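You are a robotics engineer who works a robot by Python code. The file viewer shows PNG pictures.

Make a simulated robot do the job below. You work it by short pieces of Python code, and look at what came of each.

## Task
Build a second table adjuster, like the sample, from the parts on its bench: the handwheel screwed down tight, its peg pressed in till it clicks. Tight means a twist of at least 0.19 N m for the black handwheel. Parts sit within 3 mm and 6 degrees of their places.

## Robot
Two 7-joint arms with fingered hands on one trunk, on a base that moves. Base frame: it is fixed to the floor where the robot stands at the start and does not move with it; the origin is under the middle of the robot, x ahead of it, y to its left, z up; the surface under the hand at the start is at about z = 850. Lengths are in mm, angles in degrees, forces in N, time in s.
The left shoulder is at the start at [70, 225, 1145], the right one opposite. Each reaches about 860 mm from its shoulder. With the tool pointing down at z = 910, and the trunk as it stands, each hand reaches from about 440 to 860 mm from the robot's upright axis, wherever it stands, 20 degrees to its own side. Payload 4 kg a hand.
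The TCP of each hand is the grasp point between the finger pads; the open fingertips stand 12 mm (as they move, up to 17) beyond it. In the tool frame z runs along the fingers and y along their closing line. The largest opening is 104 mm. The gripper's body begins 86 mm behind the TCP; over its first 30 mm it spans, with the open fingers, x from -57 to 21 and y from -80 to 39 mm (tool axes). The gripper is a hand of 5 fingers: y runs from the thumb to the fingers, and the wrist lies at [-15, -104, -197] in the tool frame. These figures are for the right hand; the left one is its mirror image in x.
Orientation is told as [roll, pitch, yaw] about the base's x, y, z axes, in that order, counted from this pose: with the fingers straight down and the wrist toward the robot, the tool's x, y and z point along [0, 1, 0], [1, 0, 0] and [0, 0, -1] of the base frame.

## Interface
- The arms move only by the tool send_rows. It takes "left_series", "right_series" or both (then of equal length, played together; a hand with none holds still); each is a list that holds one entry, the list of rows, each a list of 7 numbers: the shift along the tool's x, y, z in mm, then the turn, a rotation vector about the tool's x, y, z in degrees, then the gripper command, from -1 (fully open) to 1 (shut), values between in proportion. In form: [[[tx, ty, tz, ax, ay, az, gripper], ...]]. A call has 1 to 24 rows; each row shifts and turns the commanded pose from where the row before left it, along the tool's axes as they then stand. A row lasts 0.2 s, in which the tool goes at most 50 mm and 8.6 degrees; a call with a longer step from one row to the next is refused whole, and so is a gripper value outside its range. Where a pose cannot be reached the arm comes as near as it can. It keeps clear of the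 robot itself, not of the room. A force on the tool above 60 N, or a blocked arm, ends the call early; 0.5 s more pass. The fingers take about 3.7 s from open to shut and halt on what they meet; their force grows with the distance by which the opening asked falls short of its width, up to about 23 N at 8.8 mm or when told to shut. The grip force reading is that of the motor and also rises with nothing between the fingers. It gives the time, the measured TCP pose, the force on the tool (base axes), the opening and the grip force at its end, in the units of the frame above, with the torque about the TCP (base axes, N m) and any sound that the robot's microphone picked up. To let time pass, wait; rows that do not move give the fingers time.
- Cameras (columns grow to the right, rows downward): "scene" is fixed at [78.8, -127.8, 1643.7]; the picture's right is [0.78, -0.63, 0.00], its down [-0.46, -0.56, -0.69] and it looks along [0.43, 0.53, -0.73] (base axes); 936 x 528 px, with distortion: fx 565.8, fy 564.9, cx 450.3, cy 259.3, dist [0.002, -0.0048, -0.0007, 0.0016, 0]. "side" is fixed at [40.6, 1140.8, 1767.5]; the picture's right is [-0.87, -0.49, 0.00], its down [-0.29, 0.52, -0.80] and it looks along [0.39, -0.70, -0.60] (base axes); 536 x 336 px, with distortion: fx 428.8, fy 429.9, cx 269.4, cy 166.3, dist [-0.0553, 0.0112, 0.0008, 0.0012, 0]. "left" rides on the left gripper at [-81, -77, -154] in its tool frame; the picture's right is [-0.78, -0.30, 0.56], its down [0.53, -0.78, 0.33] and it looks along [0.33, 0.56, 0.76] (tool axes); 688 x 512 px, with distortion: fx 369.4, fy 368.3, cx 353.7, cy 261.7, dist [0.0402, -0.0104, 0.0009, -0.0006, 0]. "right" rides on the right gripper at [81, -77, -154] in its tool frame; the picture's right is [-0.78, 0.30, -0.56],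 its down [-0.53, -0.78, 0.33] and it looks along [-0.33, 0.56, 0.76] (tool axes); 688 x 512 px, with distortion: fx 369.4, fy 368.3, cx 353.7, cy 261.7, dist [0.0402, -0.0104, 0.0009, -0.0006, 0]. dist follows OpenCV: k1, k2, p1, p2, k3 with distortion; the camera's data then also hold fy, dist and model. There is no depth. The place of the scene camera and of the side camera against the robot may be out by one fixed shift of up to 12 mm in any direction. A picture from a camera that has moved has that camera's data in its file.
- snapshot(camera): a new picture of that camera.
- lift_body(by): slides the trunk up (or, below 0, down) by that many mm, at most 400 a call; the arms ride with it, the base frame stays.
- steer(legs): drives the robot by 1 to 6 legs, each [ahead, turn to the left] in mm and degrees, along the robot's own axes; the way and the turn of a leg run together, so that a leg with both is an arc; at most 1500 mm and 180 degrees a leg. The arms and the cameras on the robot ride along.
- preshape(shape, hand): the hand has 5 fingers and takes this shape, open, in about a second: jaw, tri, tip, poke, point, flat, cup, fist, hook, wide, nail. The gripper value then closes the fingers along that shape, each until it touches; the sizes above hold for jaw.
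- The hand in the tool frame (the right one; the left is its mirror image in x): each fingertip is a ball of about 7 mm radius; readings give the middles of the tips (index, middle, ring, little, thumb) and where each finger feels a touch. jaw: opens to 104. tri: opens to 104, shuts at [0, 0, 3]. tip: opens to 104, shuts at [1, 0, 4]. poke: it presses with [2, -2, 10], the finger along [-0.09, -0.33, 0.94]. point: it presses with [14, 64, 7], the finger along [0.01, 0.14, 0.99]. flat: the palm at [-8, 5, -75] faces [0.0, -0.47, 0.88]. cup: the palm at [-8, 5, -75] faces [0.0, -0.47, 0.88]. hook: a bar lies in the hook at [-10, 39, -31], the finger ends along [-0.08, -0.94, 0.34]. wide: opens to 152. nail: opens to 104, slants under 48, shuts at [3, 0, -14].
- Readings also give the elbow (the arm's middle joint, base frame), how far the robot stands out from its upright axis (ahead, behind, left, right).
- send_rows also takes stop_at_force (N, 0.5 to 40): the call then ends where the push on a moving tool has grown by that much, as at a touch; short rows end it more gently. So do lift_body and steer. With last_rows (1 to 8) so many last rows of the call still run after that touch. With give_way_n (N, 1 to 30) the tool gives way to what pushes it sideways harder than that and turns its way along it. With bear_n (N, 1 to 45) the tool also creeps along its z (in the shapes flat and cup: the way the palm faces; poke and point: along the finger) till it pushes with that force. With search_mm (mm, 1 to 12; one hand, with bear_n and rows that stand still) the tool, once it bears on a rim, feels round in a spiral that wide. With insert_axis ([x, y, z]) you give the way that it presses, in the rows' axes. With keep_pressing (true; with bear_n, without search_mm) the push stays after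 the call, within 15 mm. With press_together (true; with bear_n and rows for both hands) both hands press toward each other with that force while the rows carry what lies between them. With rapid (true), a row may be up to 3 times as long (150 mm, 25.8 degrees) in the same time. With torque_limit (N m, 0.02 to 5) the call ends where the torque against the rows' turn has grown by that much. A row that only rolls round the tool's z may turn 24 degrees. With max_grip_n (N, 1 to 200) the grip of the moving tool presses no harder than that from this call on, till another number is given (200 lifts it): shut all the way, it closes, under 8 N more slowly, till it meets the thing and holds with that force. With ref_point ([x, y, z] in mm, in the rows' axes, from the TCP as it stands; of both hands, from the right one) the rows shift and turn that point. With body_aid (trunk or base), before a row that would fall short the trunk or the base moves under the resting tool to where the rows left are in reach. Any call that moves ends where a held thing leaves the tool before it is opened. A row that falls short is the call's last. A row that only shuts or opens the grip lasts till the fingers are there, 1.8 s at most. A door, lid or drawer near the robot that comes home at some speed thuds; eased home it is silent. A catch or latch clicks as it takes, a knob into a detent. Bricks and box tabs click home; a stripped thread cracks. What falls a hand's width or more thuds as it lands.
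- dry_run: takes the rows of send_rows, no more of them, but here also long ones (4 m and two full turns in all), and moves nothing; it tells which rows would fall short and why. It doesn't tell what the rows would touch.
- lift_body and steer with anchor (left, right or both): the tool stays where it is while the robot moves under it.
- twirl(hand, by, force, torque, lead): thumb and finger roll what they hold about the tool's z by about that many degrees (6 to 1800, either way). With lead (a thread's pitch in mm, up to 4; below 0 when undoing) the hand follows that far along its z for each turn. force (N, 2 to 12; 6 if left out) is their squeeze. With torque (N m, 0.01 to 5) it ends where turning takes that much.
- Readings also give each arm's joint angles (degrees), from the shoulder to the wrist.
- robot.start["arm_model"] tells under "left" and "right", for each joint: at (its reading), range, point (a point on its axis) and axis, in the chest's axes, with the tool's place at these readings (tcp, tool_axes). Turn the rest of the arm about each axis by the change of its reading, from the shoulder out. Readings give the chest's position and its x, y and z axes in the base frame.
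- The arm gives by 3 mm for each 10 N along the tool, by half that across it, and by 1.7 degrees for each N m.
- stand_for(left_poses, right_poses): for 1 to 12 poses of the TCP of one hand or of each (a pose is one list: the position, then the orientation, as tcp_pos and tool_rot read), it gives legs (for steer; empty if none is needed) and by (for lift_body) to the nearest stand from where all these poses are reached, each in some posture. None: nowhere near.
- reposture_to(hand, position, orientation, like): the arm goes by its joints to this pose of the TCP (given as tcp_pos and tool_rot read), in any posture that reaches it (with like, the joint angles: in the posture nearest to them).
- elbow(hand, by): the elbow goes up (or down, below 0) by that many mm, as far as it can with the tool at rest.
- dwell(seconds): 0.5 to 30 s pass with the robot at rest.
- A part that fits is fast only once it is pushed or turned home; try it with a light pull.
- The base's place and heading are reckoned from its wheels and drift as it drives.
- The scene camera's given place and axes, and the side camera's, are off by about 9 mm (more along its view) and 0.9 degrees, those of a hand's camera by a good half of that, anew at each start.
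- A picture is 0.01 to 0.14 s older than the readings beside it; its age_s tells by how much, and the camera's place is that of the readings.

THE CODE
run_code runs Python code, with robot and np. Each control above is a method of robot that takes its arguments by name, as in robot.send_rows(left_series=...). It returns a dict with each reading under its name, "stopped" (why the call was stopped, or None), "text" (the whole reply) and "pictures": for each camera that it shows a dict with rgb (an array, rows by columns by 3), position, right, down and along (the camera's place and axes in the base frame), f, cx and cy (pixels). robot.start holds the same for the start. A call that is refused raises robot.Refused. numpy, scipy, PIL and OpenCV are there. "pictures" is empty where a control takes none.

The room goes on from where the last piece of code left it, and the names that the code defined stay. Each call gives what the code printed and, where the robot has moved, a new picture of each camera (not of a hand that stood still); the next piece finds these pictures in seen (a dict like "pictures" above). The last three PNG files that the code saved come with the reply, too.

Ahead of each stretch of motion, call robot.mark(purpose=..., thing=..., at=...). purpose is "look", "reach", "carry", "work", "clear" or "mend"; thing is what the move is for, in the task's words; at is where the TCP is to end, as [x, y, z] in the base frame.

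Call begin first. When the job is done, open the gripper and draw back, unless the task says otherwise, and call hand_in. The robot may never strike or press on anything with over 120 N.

Request:
begin()

```text
The code runs in /workdir/runs/start0.
clock: 0.0
left_tcp_pos: [415.9, 427.6, 1174.2]
left_tool_rot: [0.0, 0.0, 0.0]
left_force: [0.5, 0.6, 0.4]
left_ft_torque: [0.01, 0.01, -0.01]
left_opening: 103.6
left_gripper_force: 0.0
left_shape: jaw
left_fingertips: [[-6.2, 57.9, 2.6], [11.6, 59.9, 4.6], [27.7, 59.3, 0.6], [42.8, 56.7, -19.4], [0.3, -59.4, 2.4]]
left_joint angles: [21.6, 102.9, 12.8, 110.8, 100.7, -83.0, 23.3]
left_elbow: [60.9, 544.7, 1224.8]
right_tcp_pos: [477.2, -29.1, 1160.2]
right_tool_rot: [0.0, -0.1, 0.1]
right_force: [-0.3, 0.0, -0.8]
right_ft_torque: [0.0, 0.0, -0.01]
right_opening: 103.8
right_gripper_force: 0.1
right_shape: jaw
right_fingertips: [[6.1, 57.7, 2.9], [-10.8, 58.8, 3.5], [-29.2, 58.7, 0.4], [-42.8, 57.0, -19.6], [0.0, -59.0, 2.3]]
right_joint angles: [109.6, 23.1, -72.1, 107.3, -102.5, 104.8, -100.0]
right_elbow: [358.7, -337.1, 1253.8]
trunk travel left (down, up): [-640.0, 300.0]
robot x, y, heading: [-2.4, -1.5, -0.1]
stands out: [553.0, 270.0, 617.0, 404.0]
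chest position: [1.0, -0.6, 1144.5]
chest axes: [[1.0, 0.0, -0.0002], [0.0, 1.0, -0.0002], [0.0002, 0.0002, 1.0]]
at 0 s; pictures: scene, right, left, side
```

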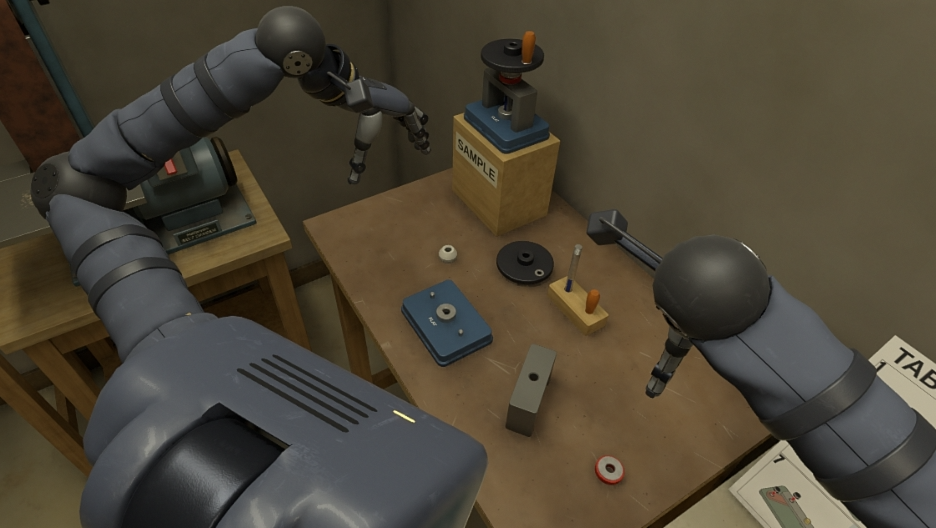

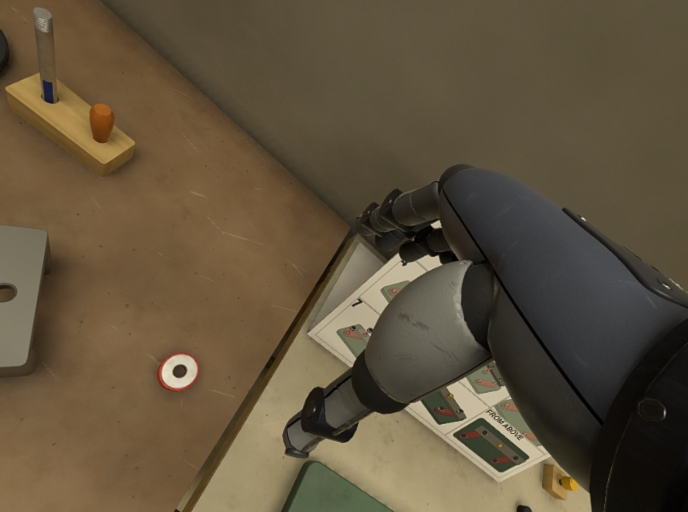

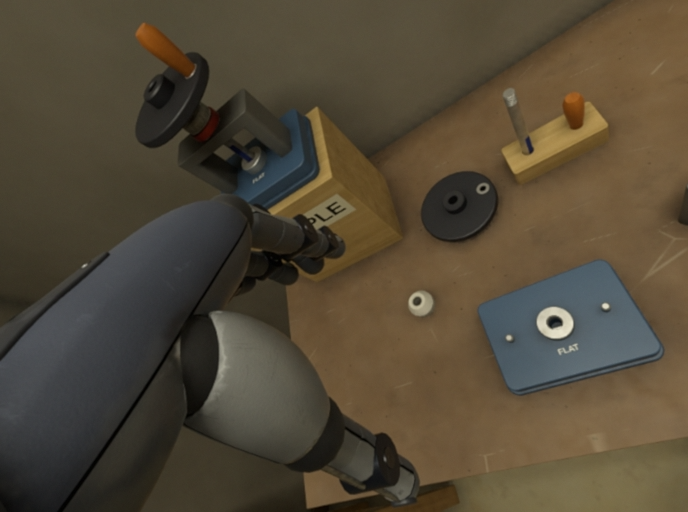

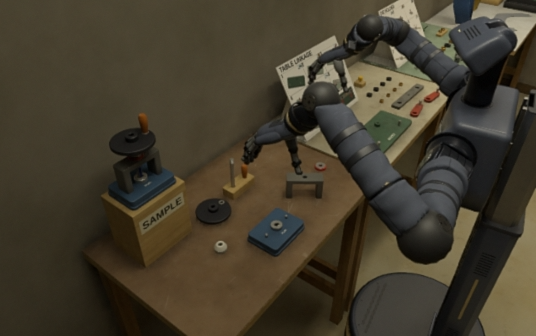

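```python
import cv2, os, json
from PIL import Image
print(os.getcwd(), os.listdir('.'))
S=robot.start
print(S.keys())
P0=S['pictures']
for k,v in P0.items():
    print(k,{a:(b if a!='rgb' else b.shape) for a,b in v.items()})
print(S['arm_model'])
def crop(p,box,sc,name):
    im=p['rgb'] if isinstance(p,dict) else p
    x0,y0,x1,y1=box
    c=cv2.resize(np.ascontiguousarray(im[y0:y1,x0:x1]),None,fx=sc,fy=sc,interpolation=cv2.INTER_CUBIC)
    Image.fromarray(c).save(name)
    return c
crop(P0['scene'],(440,15,590,175),6,'a.png')
crop(P0['left'],(120,10,340,220),5,'b.png')
crop(P0['side'],(90,100,200,230),8,'c.png')
```

```text
/workdir/runs/start0 ['now.json', '.link', '.new', '.mark', '.shown', 'printed.txt', 'pics']
dict_keys(['stopped', 'text', 'clock', 'left_tcp_pos', 'left_tool_rot', 'left_force', 'left_ft_torque', 'left_opening', 'left_gripper_force', 'left_shape', 'left_fingertips', 'left_joint angles', 'left_elbow', 'right_tcp_pos', 'right_tool_rot', 'right_force', 'right_ft_torque', 'right_opening', 'right_gripper_force', 'right_shape', 'right_fingertips', 'right_joint angles', 'right_elbow', 'trunk travel left (down, up)', 'robot x, y, heading', 'stands out', 'chest position', 'chest axes', 'pictures', 'arm_model'])
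scene {'position': array([  78.8, -127.8, 1643.7]), 'right': array([ 0.7755, -0.6313,  0.    ]), 'down': array([-0.4583, -0.5629, -0.6879]), 'along': array([ 0.4343,  0.5334, -0.7258]), 'f': 565.8, 'cx': 450.3, 'cy': 259.3, 'fy': 564.9, 'dist': array([ 0.002 , -0.0048, -0.0007,  0.0016,  0.    ]), 'model': 'radial', 'age_s': 0.089, 'rgb': (528, 936, 3)}
right {'position': array([ 400.2,   50.8, 1314.8]), 'right': array([ 0.299 , -0.7754,  0.5563]), 'down': array([-0.7754, -0.5373, -0.332 ]), 'along': array([ 0.5562, -0.3321, -0.7618]), 'f': 369.4, 'cx': 353.7, 'cy': 261.7, 'fy': 368.3, 'dist': array([ 0.0402, -0.0104,  0.0009, -0.0006,  0.    ]), 'model': 'radial', 'age_s': 0.072, 'rgb': (512, 688, 3)}
left {'position': array([ 339.9,  346.5, 1326.8]), 'right': array([-0.2957, -0.7764, -0.5565]), 'down': array([-0.7772,  0.5343, -0.3324]), 'along': array([ 0.5554,  0.3342, -0.7615]), 'f': 369.4, 'cx': 353.7, 'cy': 261.7, 'fy': 368.3, 'dist': array([ 0.0402, -0.0104,  0.0009, -0.0006,  0.    ]), 'model': 'radial', 'age_s': 0.082, 'rgb': (512, 688, 3)}
side {'position': array([  40.6, 1140.8, 1767.5]), 'right': array([-0.8716, -0.4903,  0.    ]), 'down': array([-0.2939,  0.5225, -0.8004]), 'along': array([ 0.3924, -0.6976, -0.5995]), 'f': 428.8, 'cx': 269.4, 'cy': 166.3, 'fy': 429.9, 'dist': array([-0.0553,  0.0112,  0.0008,  0.0012,  0.    ]), 'model': 'radial', 'age_s': 0.093, 'rgb': (336, 536, 3)}
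{'left': {'at': [21.65, 102.9, 12.83, 110.81, 100.66, -82.96, 23.31], 'range': [[-66.0, 170.0], [-23.0, 147.0], [-147.0, 147.0], [2.0, 144.0], [-164.0, 164.0], [-115.0, 115.0], [-172.0, 172.0]], 'point': [[69.8, 154.8, 0.1], [69.8, 224.8, 0.1], [61.7, 321.3, 20.7], [59.2, 545.5, 79.9], [143.0, 524.4, 132.4], [312.0, 441.6, 227.4], [345.1, 441.6, 183.5]], 'axis': [[0.0, -1.0, -0.0002], [0.9294, -0.0001, 0.3691], [0.0824, -0.9747, -0.2076], [0.5572, 0.2178, -0.8013], [-0.8017, 0.3927, -0.4507], [-0.3159, -0.9184, -0.2384], [-0.6019, -0.0003, 0.7986]], 'slides': [False, False, False, False, False, False, False], 'tcp': [416.5, 426.7, 30.2], 'tool_axes': [[-0.0002, 1.0, 0.0002], [1.0, 0.0002, 0.0001], [0.0001, 0.0002, -1.0]]}, 'right': {'at': [109.59, 23.11, -72.08, 107.29, -102.47, 104.8, -99.96], 'range': [[-66.0, 170.0], [-23.0, 147.0], [-147.0, 147.0], [2.0, 144.0], [-164.0, 164.0], [-115.0, 115.0], [-172.0, 172.0]], 'point': [[69.8, -155.2, 0.1], [69.8, -225.2, 0.0], [155.6, -264.0, 30.6], [360.7, -337.2, 110.1], [376.8, -245.0, 148.7], [372.5, -44.3, 213.0], [405.6, -44.3, 169.1]], 'axis': [[0.0, -1.0, -0.0002], [0.3354, 0.0002, -0.9421], [0.8665, -0.3925, 0.3085], [-0.4329, -0.2831, 0.8558], [-0.0201, 0.9522, 0.3048], [-0.7865, 0.1731, -0.5929], [0.602, 0.0001, -0.7985]], 'slides': [False, False, False, False, False, False, False], 'tcp': [477.0, -29.3, 15.8], 'tool_axes': [[0.0001, 1.0, 0.0002], [1.0, -0.0001, 0.0002], [0.0002, 0.0002, -1.0]]}}
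at 0 s; pictures: a.png, b.png, c.png
```

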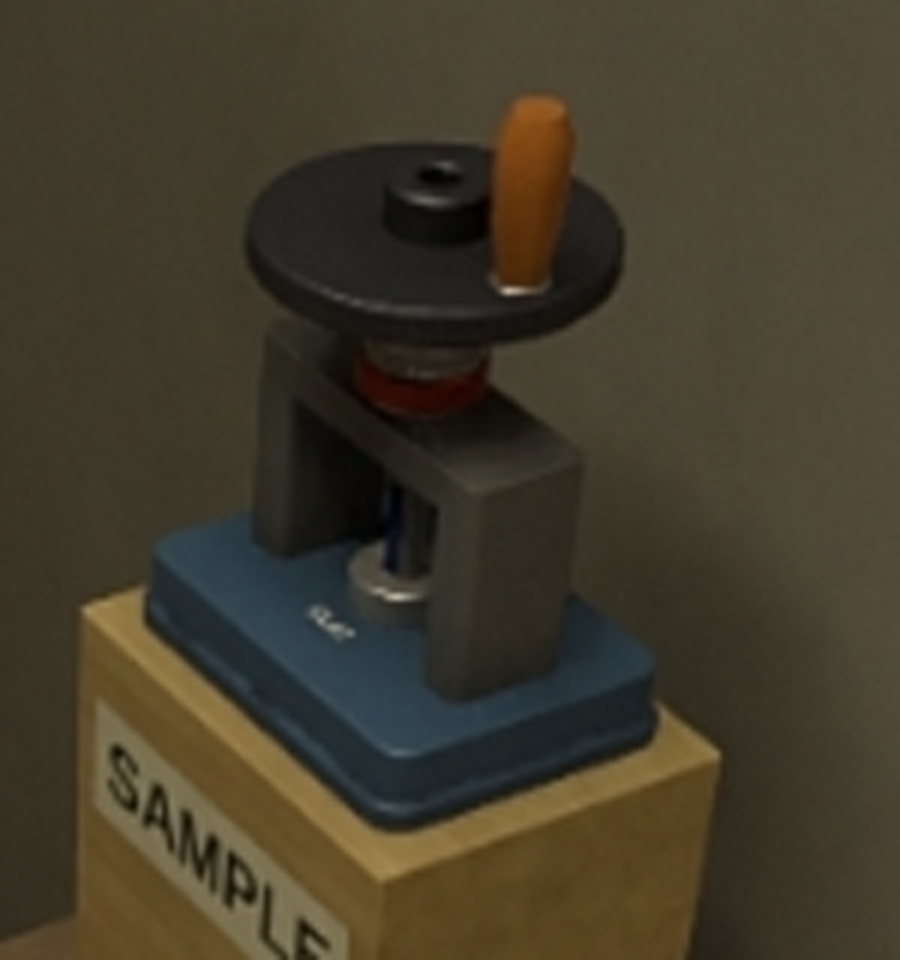

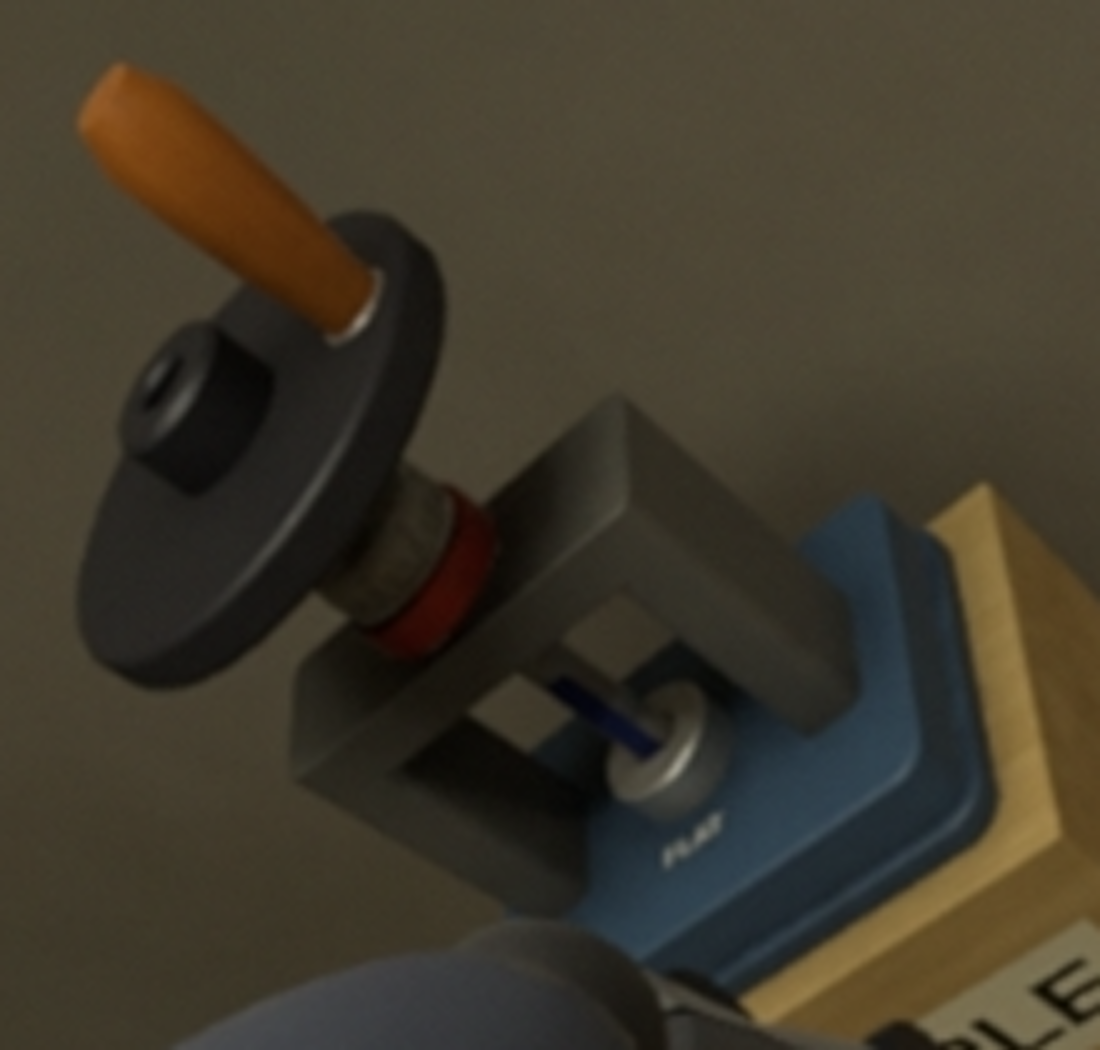

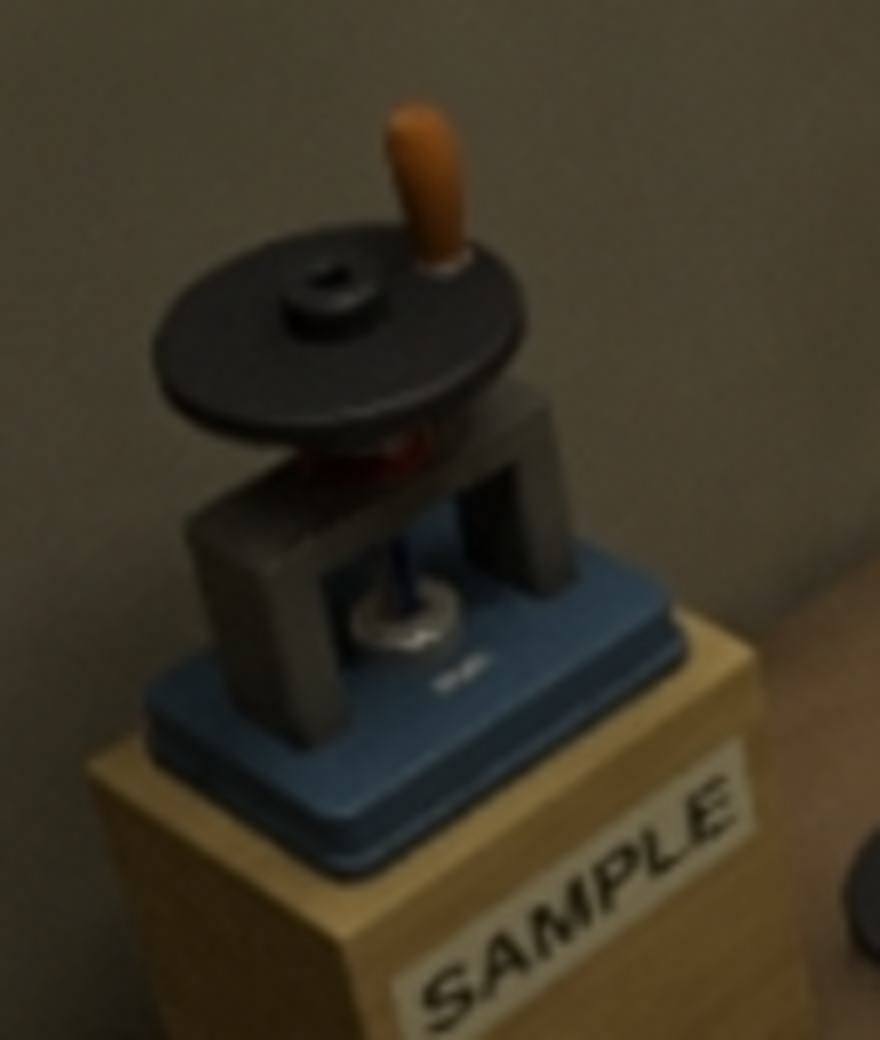

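```python
crop(P0['scene'],(390,225,640,500),4.5,'a.png')
crop(P0['left'],(390,70,688,410),3.6,'b.png')
crop(P0['right'],(0,0,230,410),3.2,'c.png')
```

```text
at 0 s; pictures: a.png, b.png, c.png
```

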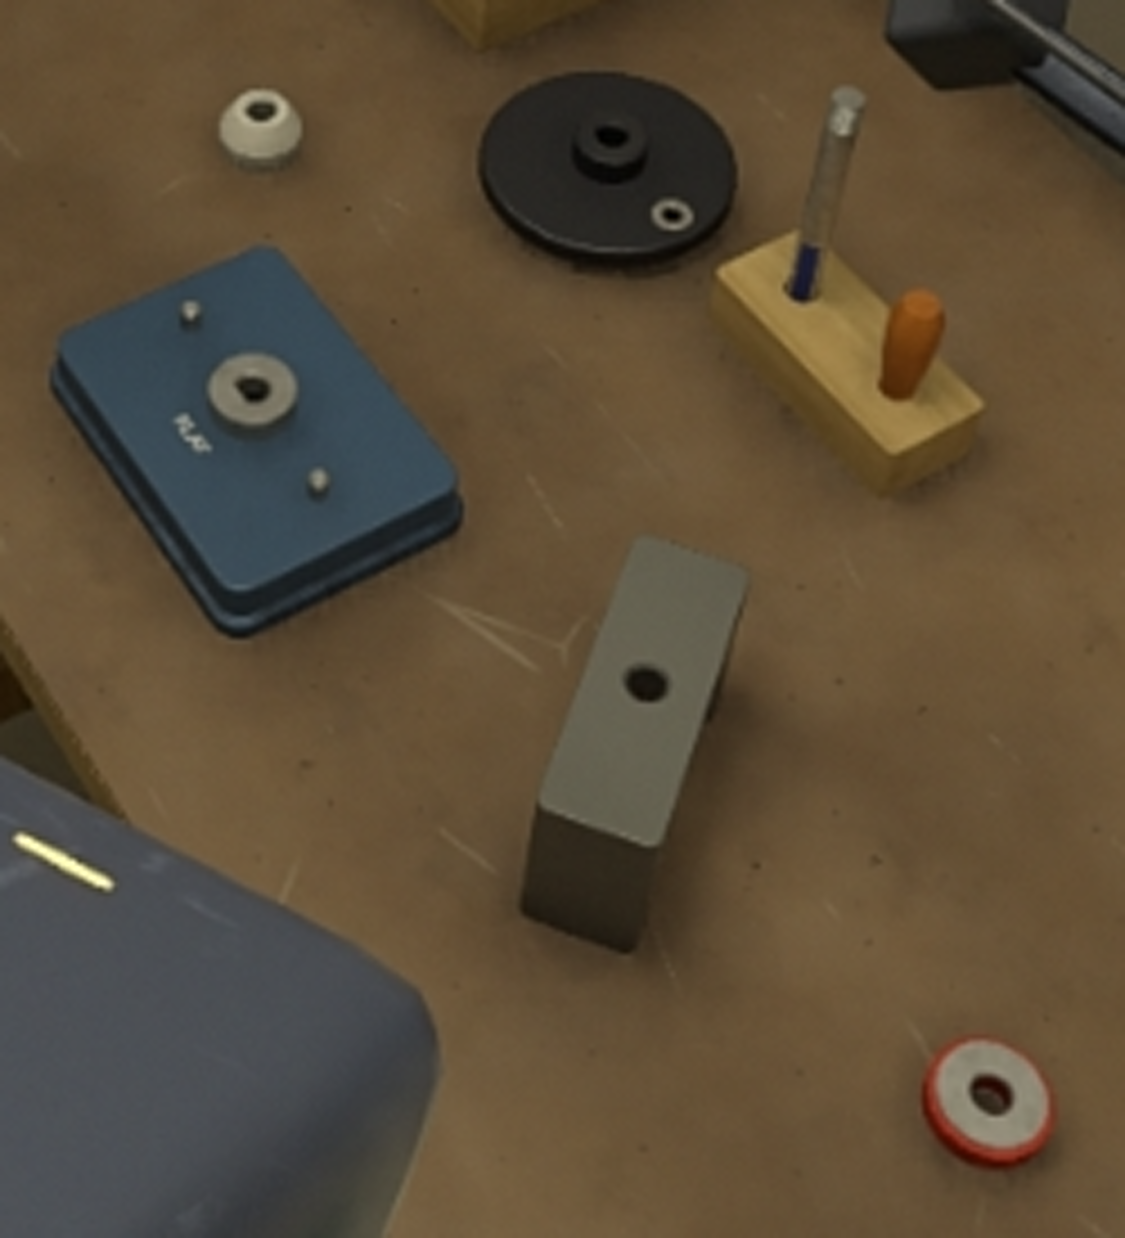

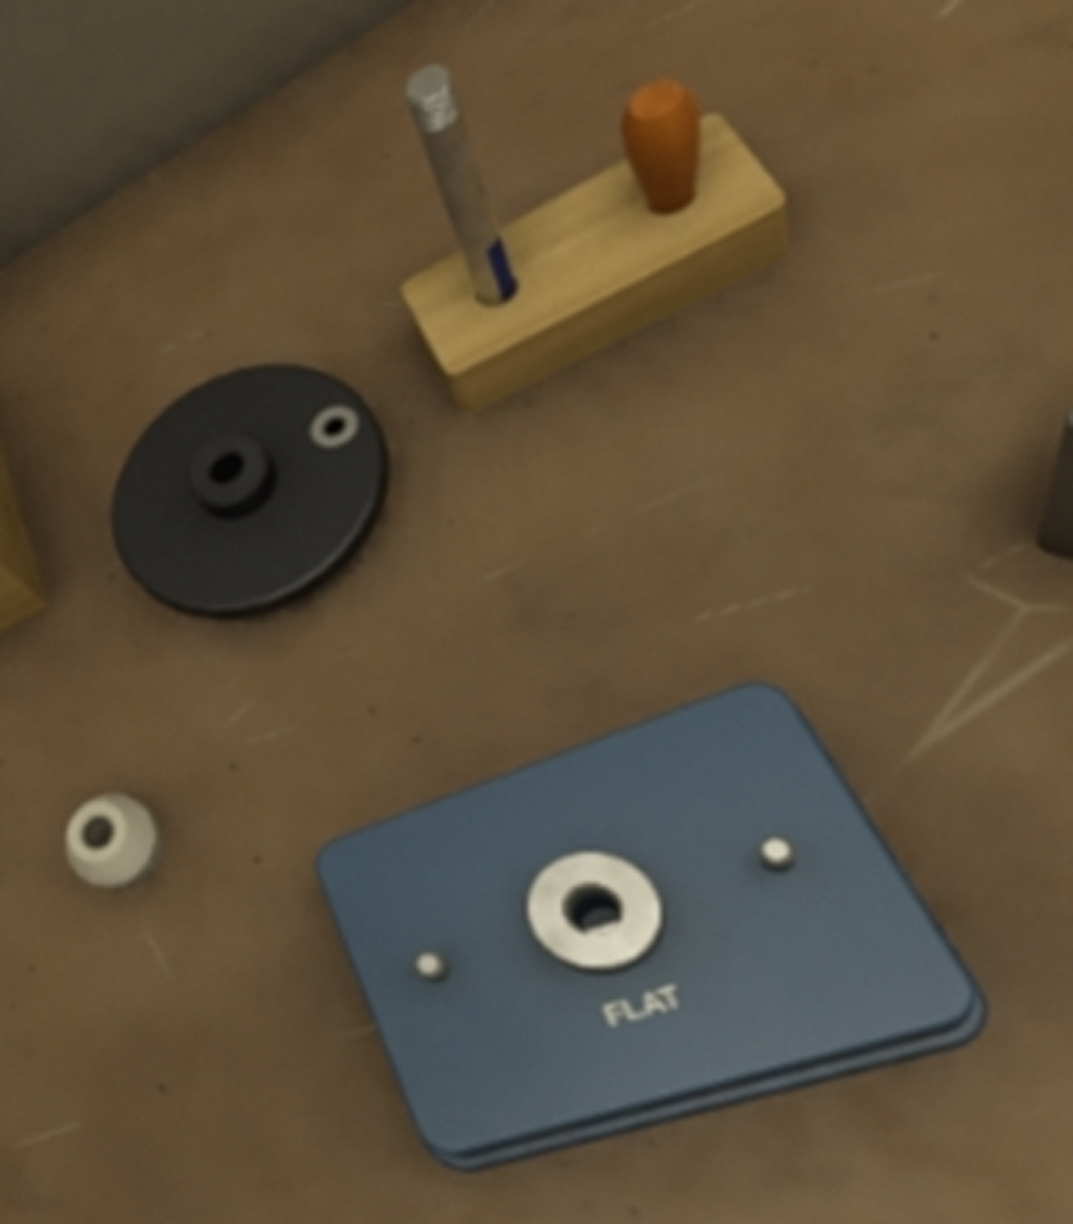

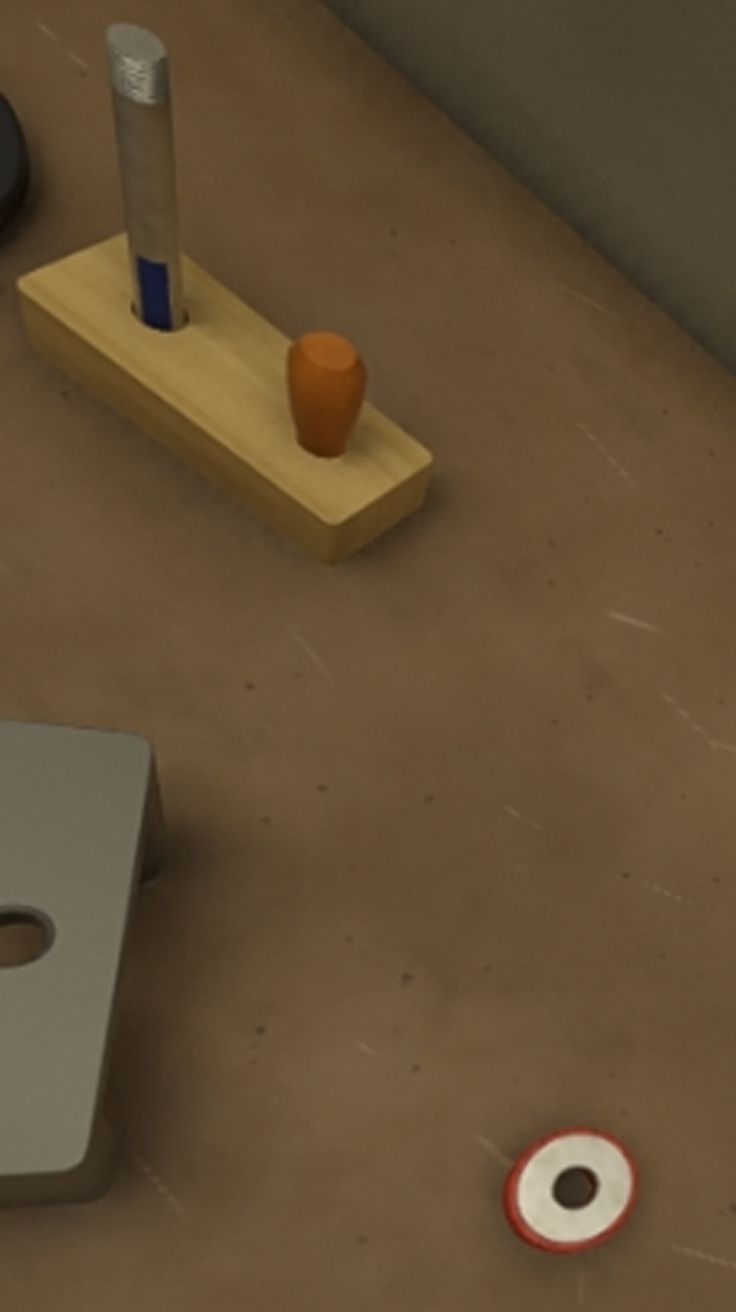

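```python
from scipy.spatial.transform import Rotation as Rot
from scipy.optimize import least_squares
def camR(p): return np.array([p['right'],p['down'],p['along']]).T  # cam->base
def K_(p): return np.array([[p['f'],0,p['cx']],[0,p['fy'],p['cy']],[0,0,1.]])
def ray(p,uv):
    n=cv2.undistortPoints(np.array([[uv]],float),K_(p),np.array(p['dist'],float))[0,0]
    d=camR(p)@np.array([n[0],n[1],1.]); return np.array(p['position'],float),d/np.linalg.norm(d)
def proj(p,X):
    X=np.atleast_2d(np.array(X,float)); c=(X-p['position'])@camR(p)
    x=c[:,0]/c[:,2];y=c[:,1]/c[:,2];k1,k2,p1,p2,k3=p['dist'];r2=x*x+y*y
    f=1+k1*r2+k2*r2*r2+k3*r2**3
    xd=x*f+2*p1*x*y+p2*(r2+2*x*x); yd=y*f+p1*(r2+2*y*y)+2*p2*x*y
    return np.c_[p['f']*xd+p['cx'],p['fy']*yd+p['cy']]
def onz(p,uv,z):
    o,d=ray(p,uv); return o+d*(z-o[2])/d[2]
def tri(obs):
    A=np.zeros((3,3));b=np.zeros(3)
    for p,uv in obs:
        o,d=ray(p,uv);M=np.eye(3)-np.outer(d,d);A+=M;b+=M@o
    X=np.linalg.solve(A,b)
    return X,[np.round(proj(p,X)[0]-uv,1) for p,uv in obs]
def cpx(box,sc,u,v): return np.array([box[0]+(u+.5)/sc-.5, box[1]+(v+.5)/sc-.5])
sc_=lambda u,v:cpx((390,225),4.5,u,v)
lf_=lambda u,v:cpx((390,70),3.6,u,v)
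rt_=lambda u,v:cpx((0,0),3.2,u,v)
np.set_printoptions(precision=2,suppress=True,linewidth=160)
pts={
'sp_top':dict(scene=sc_(848,98),left=lf_(428,80),right=rt_(136,42)),
'peg_top':dict(scene=sc_(921,302),left=lf_(659,99),right=rt_(328,350)),
'socket':dict(scene=sc_(253,388),left=lf_(594,909)),
'dowL':dict(scene=sc_(190,310),left=lf_(428,964)),
'dowR':dict(scene=sc_(318,479),left=lf_(776,850)),
'cone_top':dict(scene=sc_(261,109),left=lf_(97,831)),
'hub_top':dict(scene=sc_(611,136),left=lf_(226,467)),
'peghole':dict(scene=sc_(672,214),left=lf_(334,426)),
'br_hole':dict(scene=sc_(647,683),right=rt_(14,936)),
'bear':dict(scene=sc_(991,1094),right=rt_(575,1187)),
'br_c1':dict(scene=sc_(752,568),right=rt_(155,737)),
'br_c2':dict(scene=sc_(657,848),right=rt_(84,1170)),
'blk1':dict(scene=sc_(714,270),left=lf_(399,288),right=rt_(14,282)),
'blk2':dict(scene=sc_(893,456),left=lf_(788,198),right=rt_(335,526)),
'blk3':dict(scene=sc_(987,405),left=lf_(716,111),right=rt_(436,456)),
}
for k,o in pts.items():
    print(k,*tri([(P0[c],uv) for c,uv in o.items()]))
crop(P0['side'],(180,140,340,270),7,'a.png')
```

```text
sp_top [657.5  253.37 989.87] [array([-0.9, -5.4]), array([-0.5, -1.3]), array([ 4.2, 14. ])]
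peg_top [649.94 197.52 929.69] [array([-0.8, -4.6]), array([-2.5, -1.5]), array([ 2.6, 11.2])]
socket [451.83 346.68 876.5 ] [array([-1.5,  0.6]), array([-0.6, -2.6])]
dowL [460.61 397.31 869.61] [array([-1.4,  0.5]), array([-0.4, -2.4])]
dowR [444.25 298.14 876.19] [array([-1.3,  0.6]), array([-0.7, -2.3])]
cone_top [571.27 486.85 842.2 ] [array([-0.4,  0.2]), array([-0.2, -0.6])]
hub_top [669.7  366.88 860.01] [array([ 0.8, -0.8]), array([0.8, 1.2])]
peghole [664.77 324.38 849.39] [array([ 0.6, -0.6]), array([0.5, 0.9])]
br_hole [473.54 158.88 885.73] [array([-2. , -1.4]), array([5.7, 1.2])]
bear [483.24  -4.54 825.23] [array([0.5, 0.1]), array([-0.6,  0.2])]
br_c1 [542.99 173.73 873.79] [array([-2.1, -1.3]), array([5.1, 1.4])]
br_c2 [428.45 108.85 893.17] [array([-1.5, -0.8]), array([3.8, 0.2])]
blk1 [643.55 280.84 894.68] [array([  3.3, -10.5]), array([11.1, 12.7]), array([8.7, 1.2])]
blk2 [625.67 176.87 877.56] [array([-0.4, -4.6]), array([-3.2, -0.8]), array([ 2.4, 10.2])]
blk3 [671.28 170.78 878.29] [array([-0.7, -4.8]), array([-3. , -1.1]), array([ 2.2, 10.3])]
at 0 s; pictures: a.png
```

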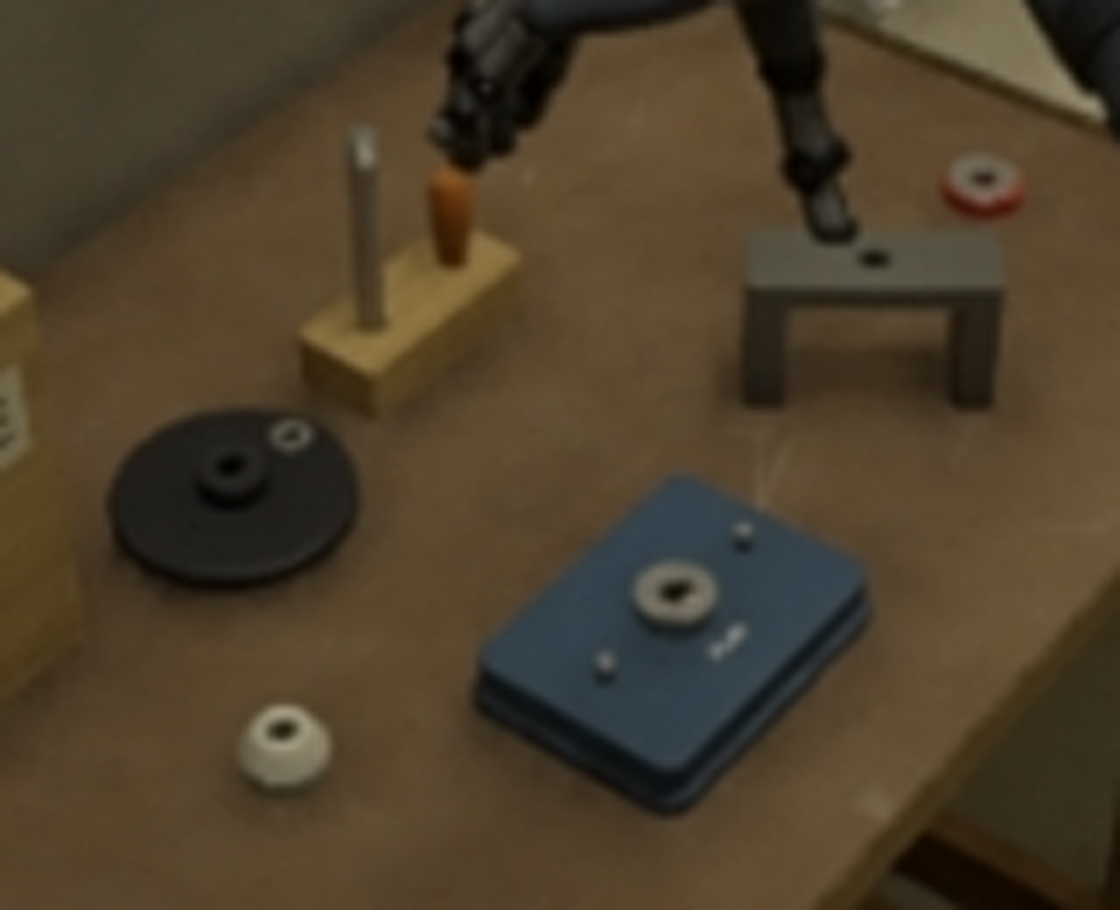

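```python
R0=np.array([[0,1,0],[1,0,0],[0,0,-1.]]).T
def toolR(rpy): return Rot.from_euler('xyz',rpy,degrees=True).as_matrix()@R0
def rpy_of(R): return Rot.from_matrix(R@R0.T).as_euler('xyz',degrees=True)
def tips(S,h): return np.array(S[h+'_tcp_pos'])+np.array(S[h+'_fingertips'])@toolR(S[h+'_tool_rot']).T
def view(p,box,sc,name=None,pts=None,lines=None,gamma=1.0,ticks=True,uvs=None):
    x0,y0,x1,y1=[int(round(b)) for b in box]
    H,W=p['rgb'].shape[:2]; x0=max(x0,0);y0=max(y0,0);x1=min(x1,W);y1=min(y1,H)
    im=p['rgb'][y0:y1,x0:x1]
    if gamma!=1: im=(255*(im/255.)**gamma).astype(np.uint8)
    c=cv2.resize(np.ascontiguousarray(im),None,fx=sc,fy=sc,interpolation=cv2.INTER_CUBIC)
    tf=lambda uv:((np.array(uv)-[x0,y0]+.5)*sc-.5)
    if ticks:
        st=10 if sc>=5 else (20 if sc>=2.5 else 50)
        for x in range((x0//st+1)*st,x1,st):
            u=int(round(tf([x,0])[0]));cv2.line(c,(u,0),(u,8),(255,255,0),1);cv2.putText(c,str(x),(u-12,20),0,.38,(255,255,0),1)
        for y in range((y0//st+1)*st,y1,st):
            v=int(round(tf([0,y])[1]));cv2.line(c,(0,v),(8,v),(255,255,0),1);cv2.putText(c,str(y),(10,v+4),0,.38,(255,255,0),1)
    al=[]
    if pts is not None: al+=list(proj(p,pts))
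    if uvs is not None: al+=list(uvs)
    for uv in al:
        u,v=tf(uv); cv2.circle(c,(int(round(u*16)),int(round(v*16))),24,(0,255,0),-1,cv2.LINE_AA,4)
    if lines is not None:
        for L in lines:
            q=tf(proj(p,L)); cv2.polylines(c,[np.round(q*16).astype(np.int32)],False,(0,255,255),1,cv2.LINE_AA,4)
    if name: Image.fromarray(c).save(name)
    return c
def tile(ims,name,cols=None):
    cols=cols or len(ims)
    h=max(i.shape[0] for i in ims);w=max(i.shape[1] for i in ims)
    rows=(len(ims)+cols-1)//cols
    o=np.zeros((h*rows,w*cols,3),np.uint8)
    for k,i in enumerate(ims): o[(k//cols)*h:(k//cols)*h+i.shape[0],(k%cols)*w:(k%cols)*w+i.shape[1]]=i
    Image.fromarray(o).save(name)
def ball(p,X,r):
    d=np.array(X)-p['position'];d/=np.linalg.norm(d);a=np.cross(d,[0.1,0.2,1]);a/=np.linalg.norm(a);b=np.cross(d,a)
    t=np.linspace(0,2*np.pi,40);return X+r*(np.outer(np.cos(t),a)+np.outer(np.sin(t),b))
TL=tips(S,'left');TR=tips(S,'right')
B=lambda c,T:[ball(P0[c],t,7) for t in T]
tile([view(P0['scene'],(335,100,445,195),6,lines=B('scene',TL),gamma=.6),view(P0['scene'],(620,330,710,410),6,lines=B('scene',TR),gamma=.6),
      view(P0['side'],(230,125,315,185),7,lines=B('side',TR),gamma=.6)],'a.png',2)
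view(P0['left'],(230,190,450,512),3.5,'b.png',lines=B('left',TL),gamma=.6)
view(P0['right'],(260,170,480,480),3.5,'c.png',lines=B('right',TR),gamma=.6)
for h in('left','right'):
    R=toolR(S[h+'_tool_rot']);print(R.T@(P0[h]['position']-S[h+'_tcp_pos']),(R.T@camR(P0[h])).round(4).tolist())
```

```text
[ -81.1  -76.  -152.6] [[-0.7764, 0.5343, 0.3342], [-0.2957, -0.7772, 0.5554], [0.5565, 0.3324, 0.7615]]
[  80.03  -76.59 -154.73] [[-0.7759, -0.5359, -0.3331], [0.2986, -0.7769, 0.5543], [-0.5558, 0.3306, 0.7628]]
at 0 s; pictures: a.png, b.png, c.png
```

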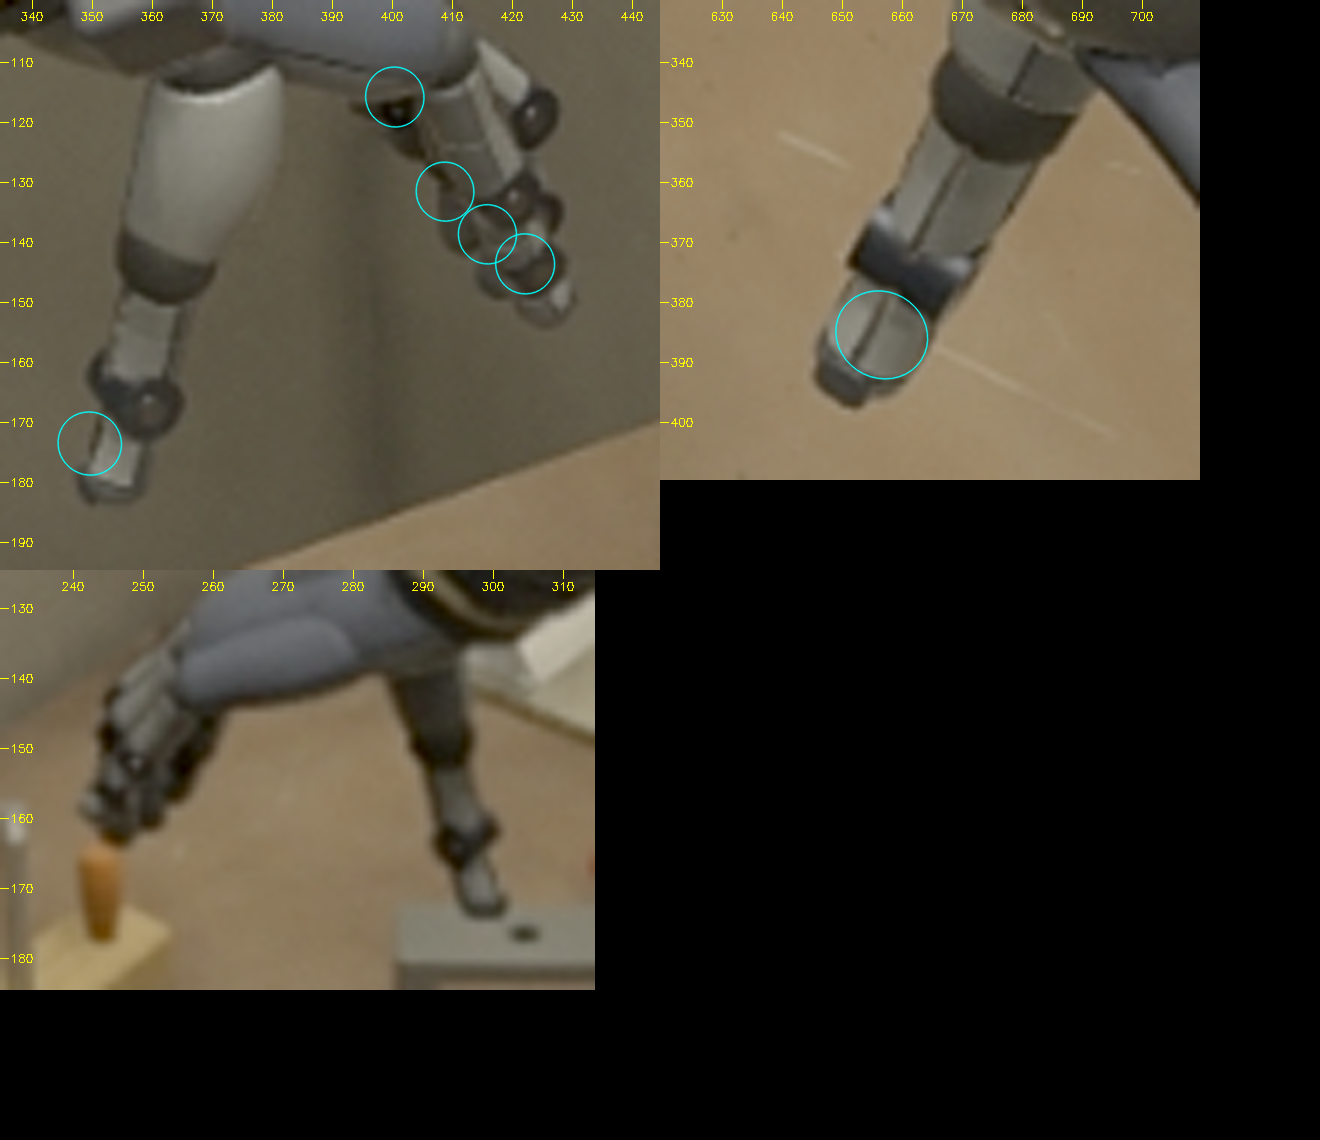

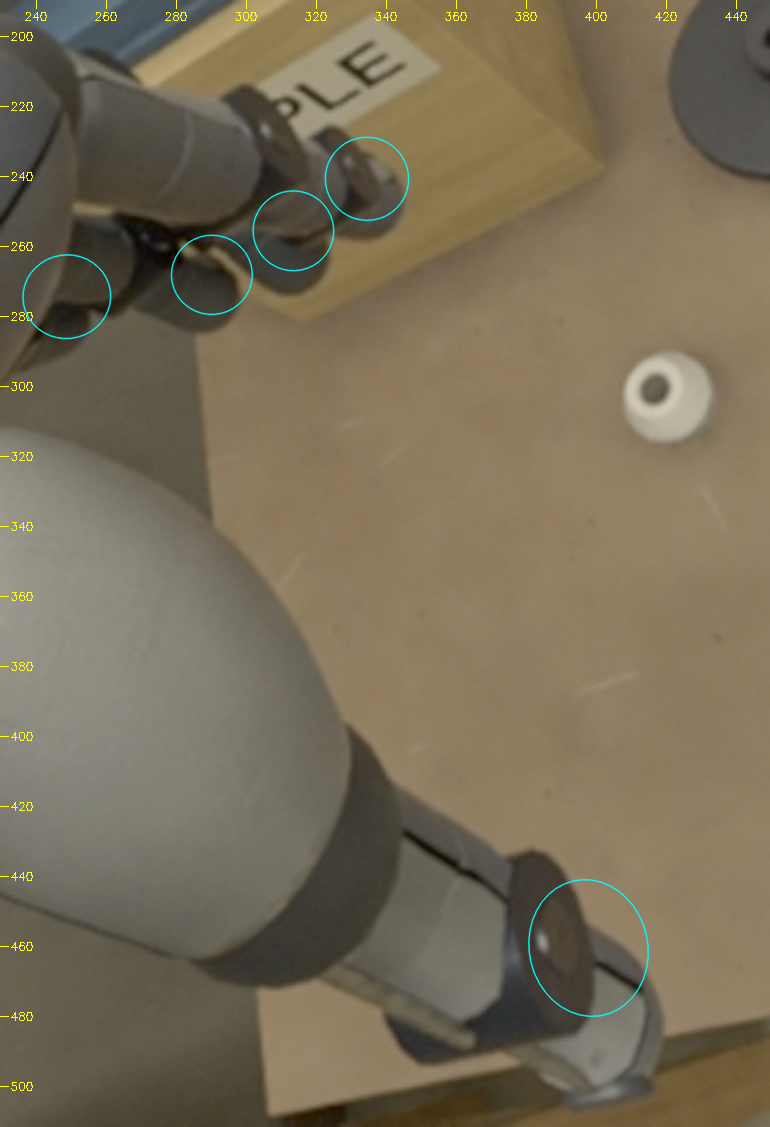

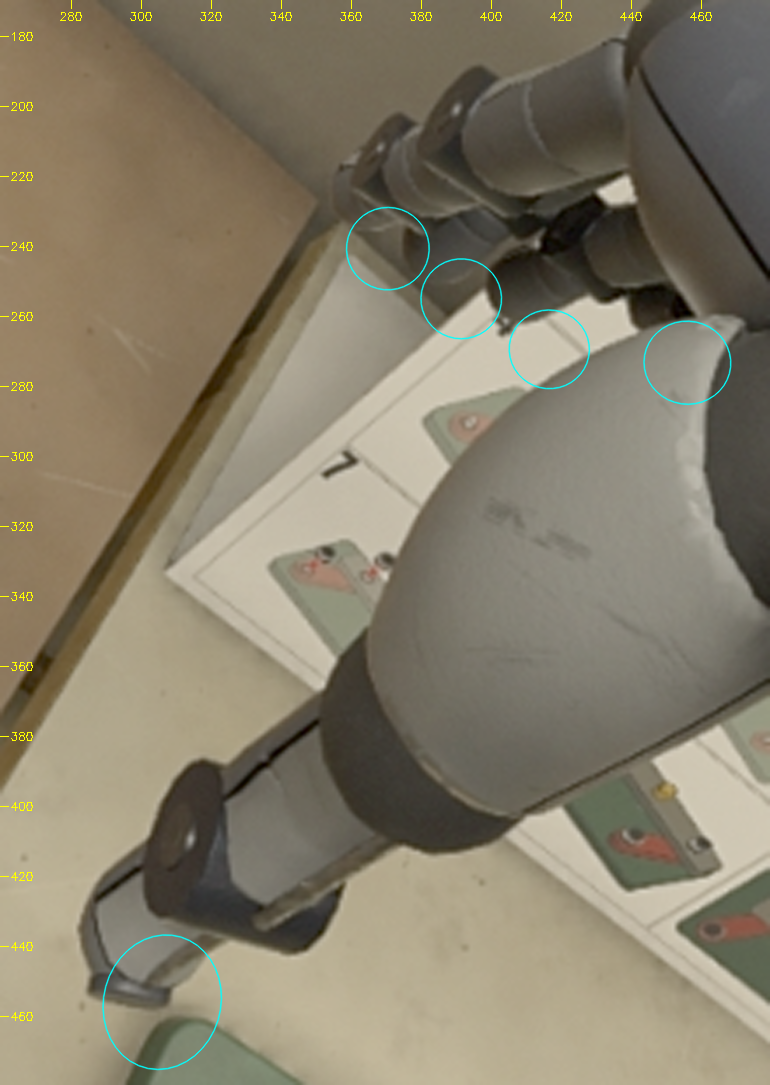

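```python
view(P0['scene'],(290,90,600,300),4.5,'a.png',gamma=.7)
view(P0['left'],(200,70,440,300),5,'b.png',gamma=.7)
view(P0['side'],(75,100,375,336),4.6,'c.png',gamma=.7)
```

```text
at 0 s; pictures: a.png, b.png, c.png
```

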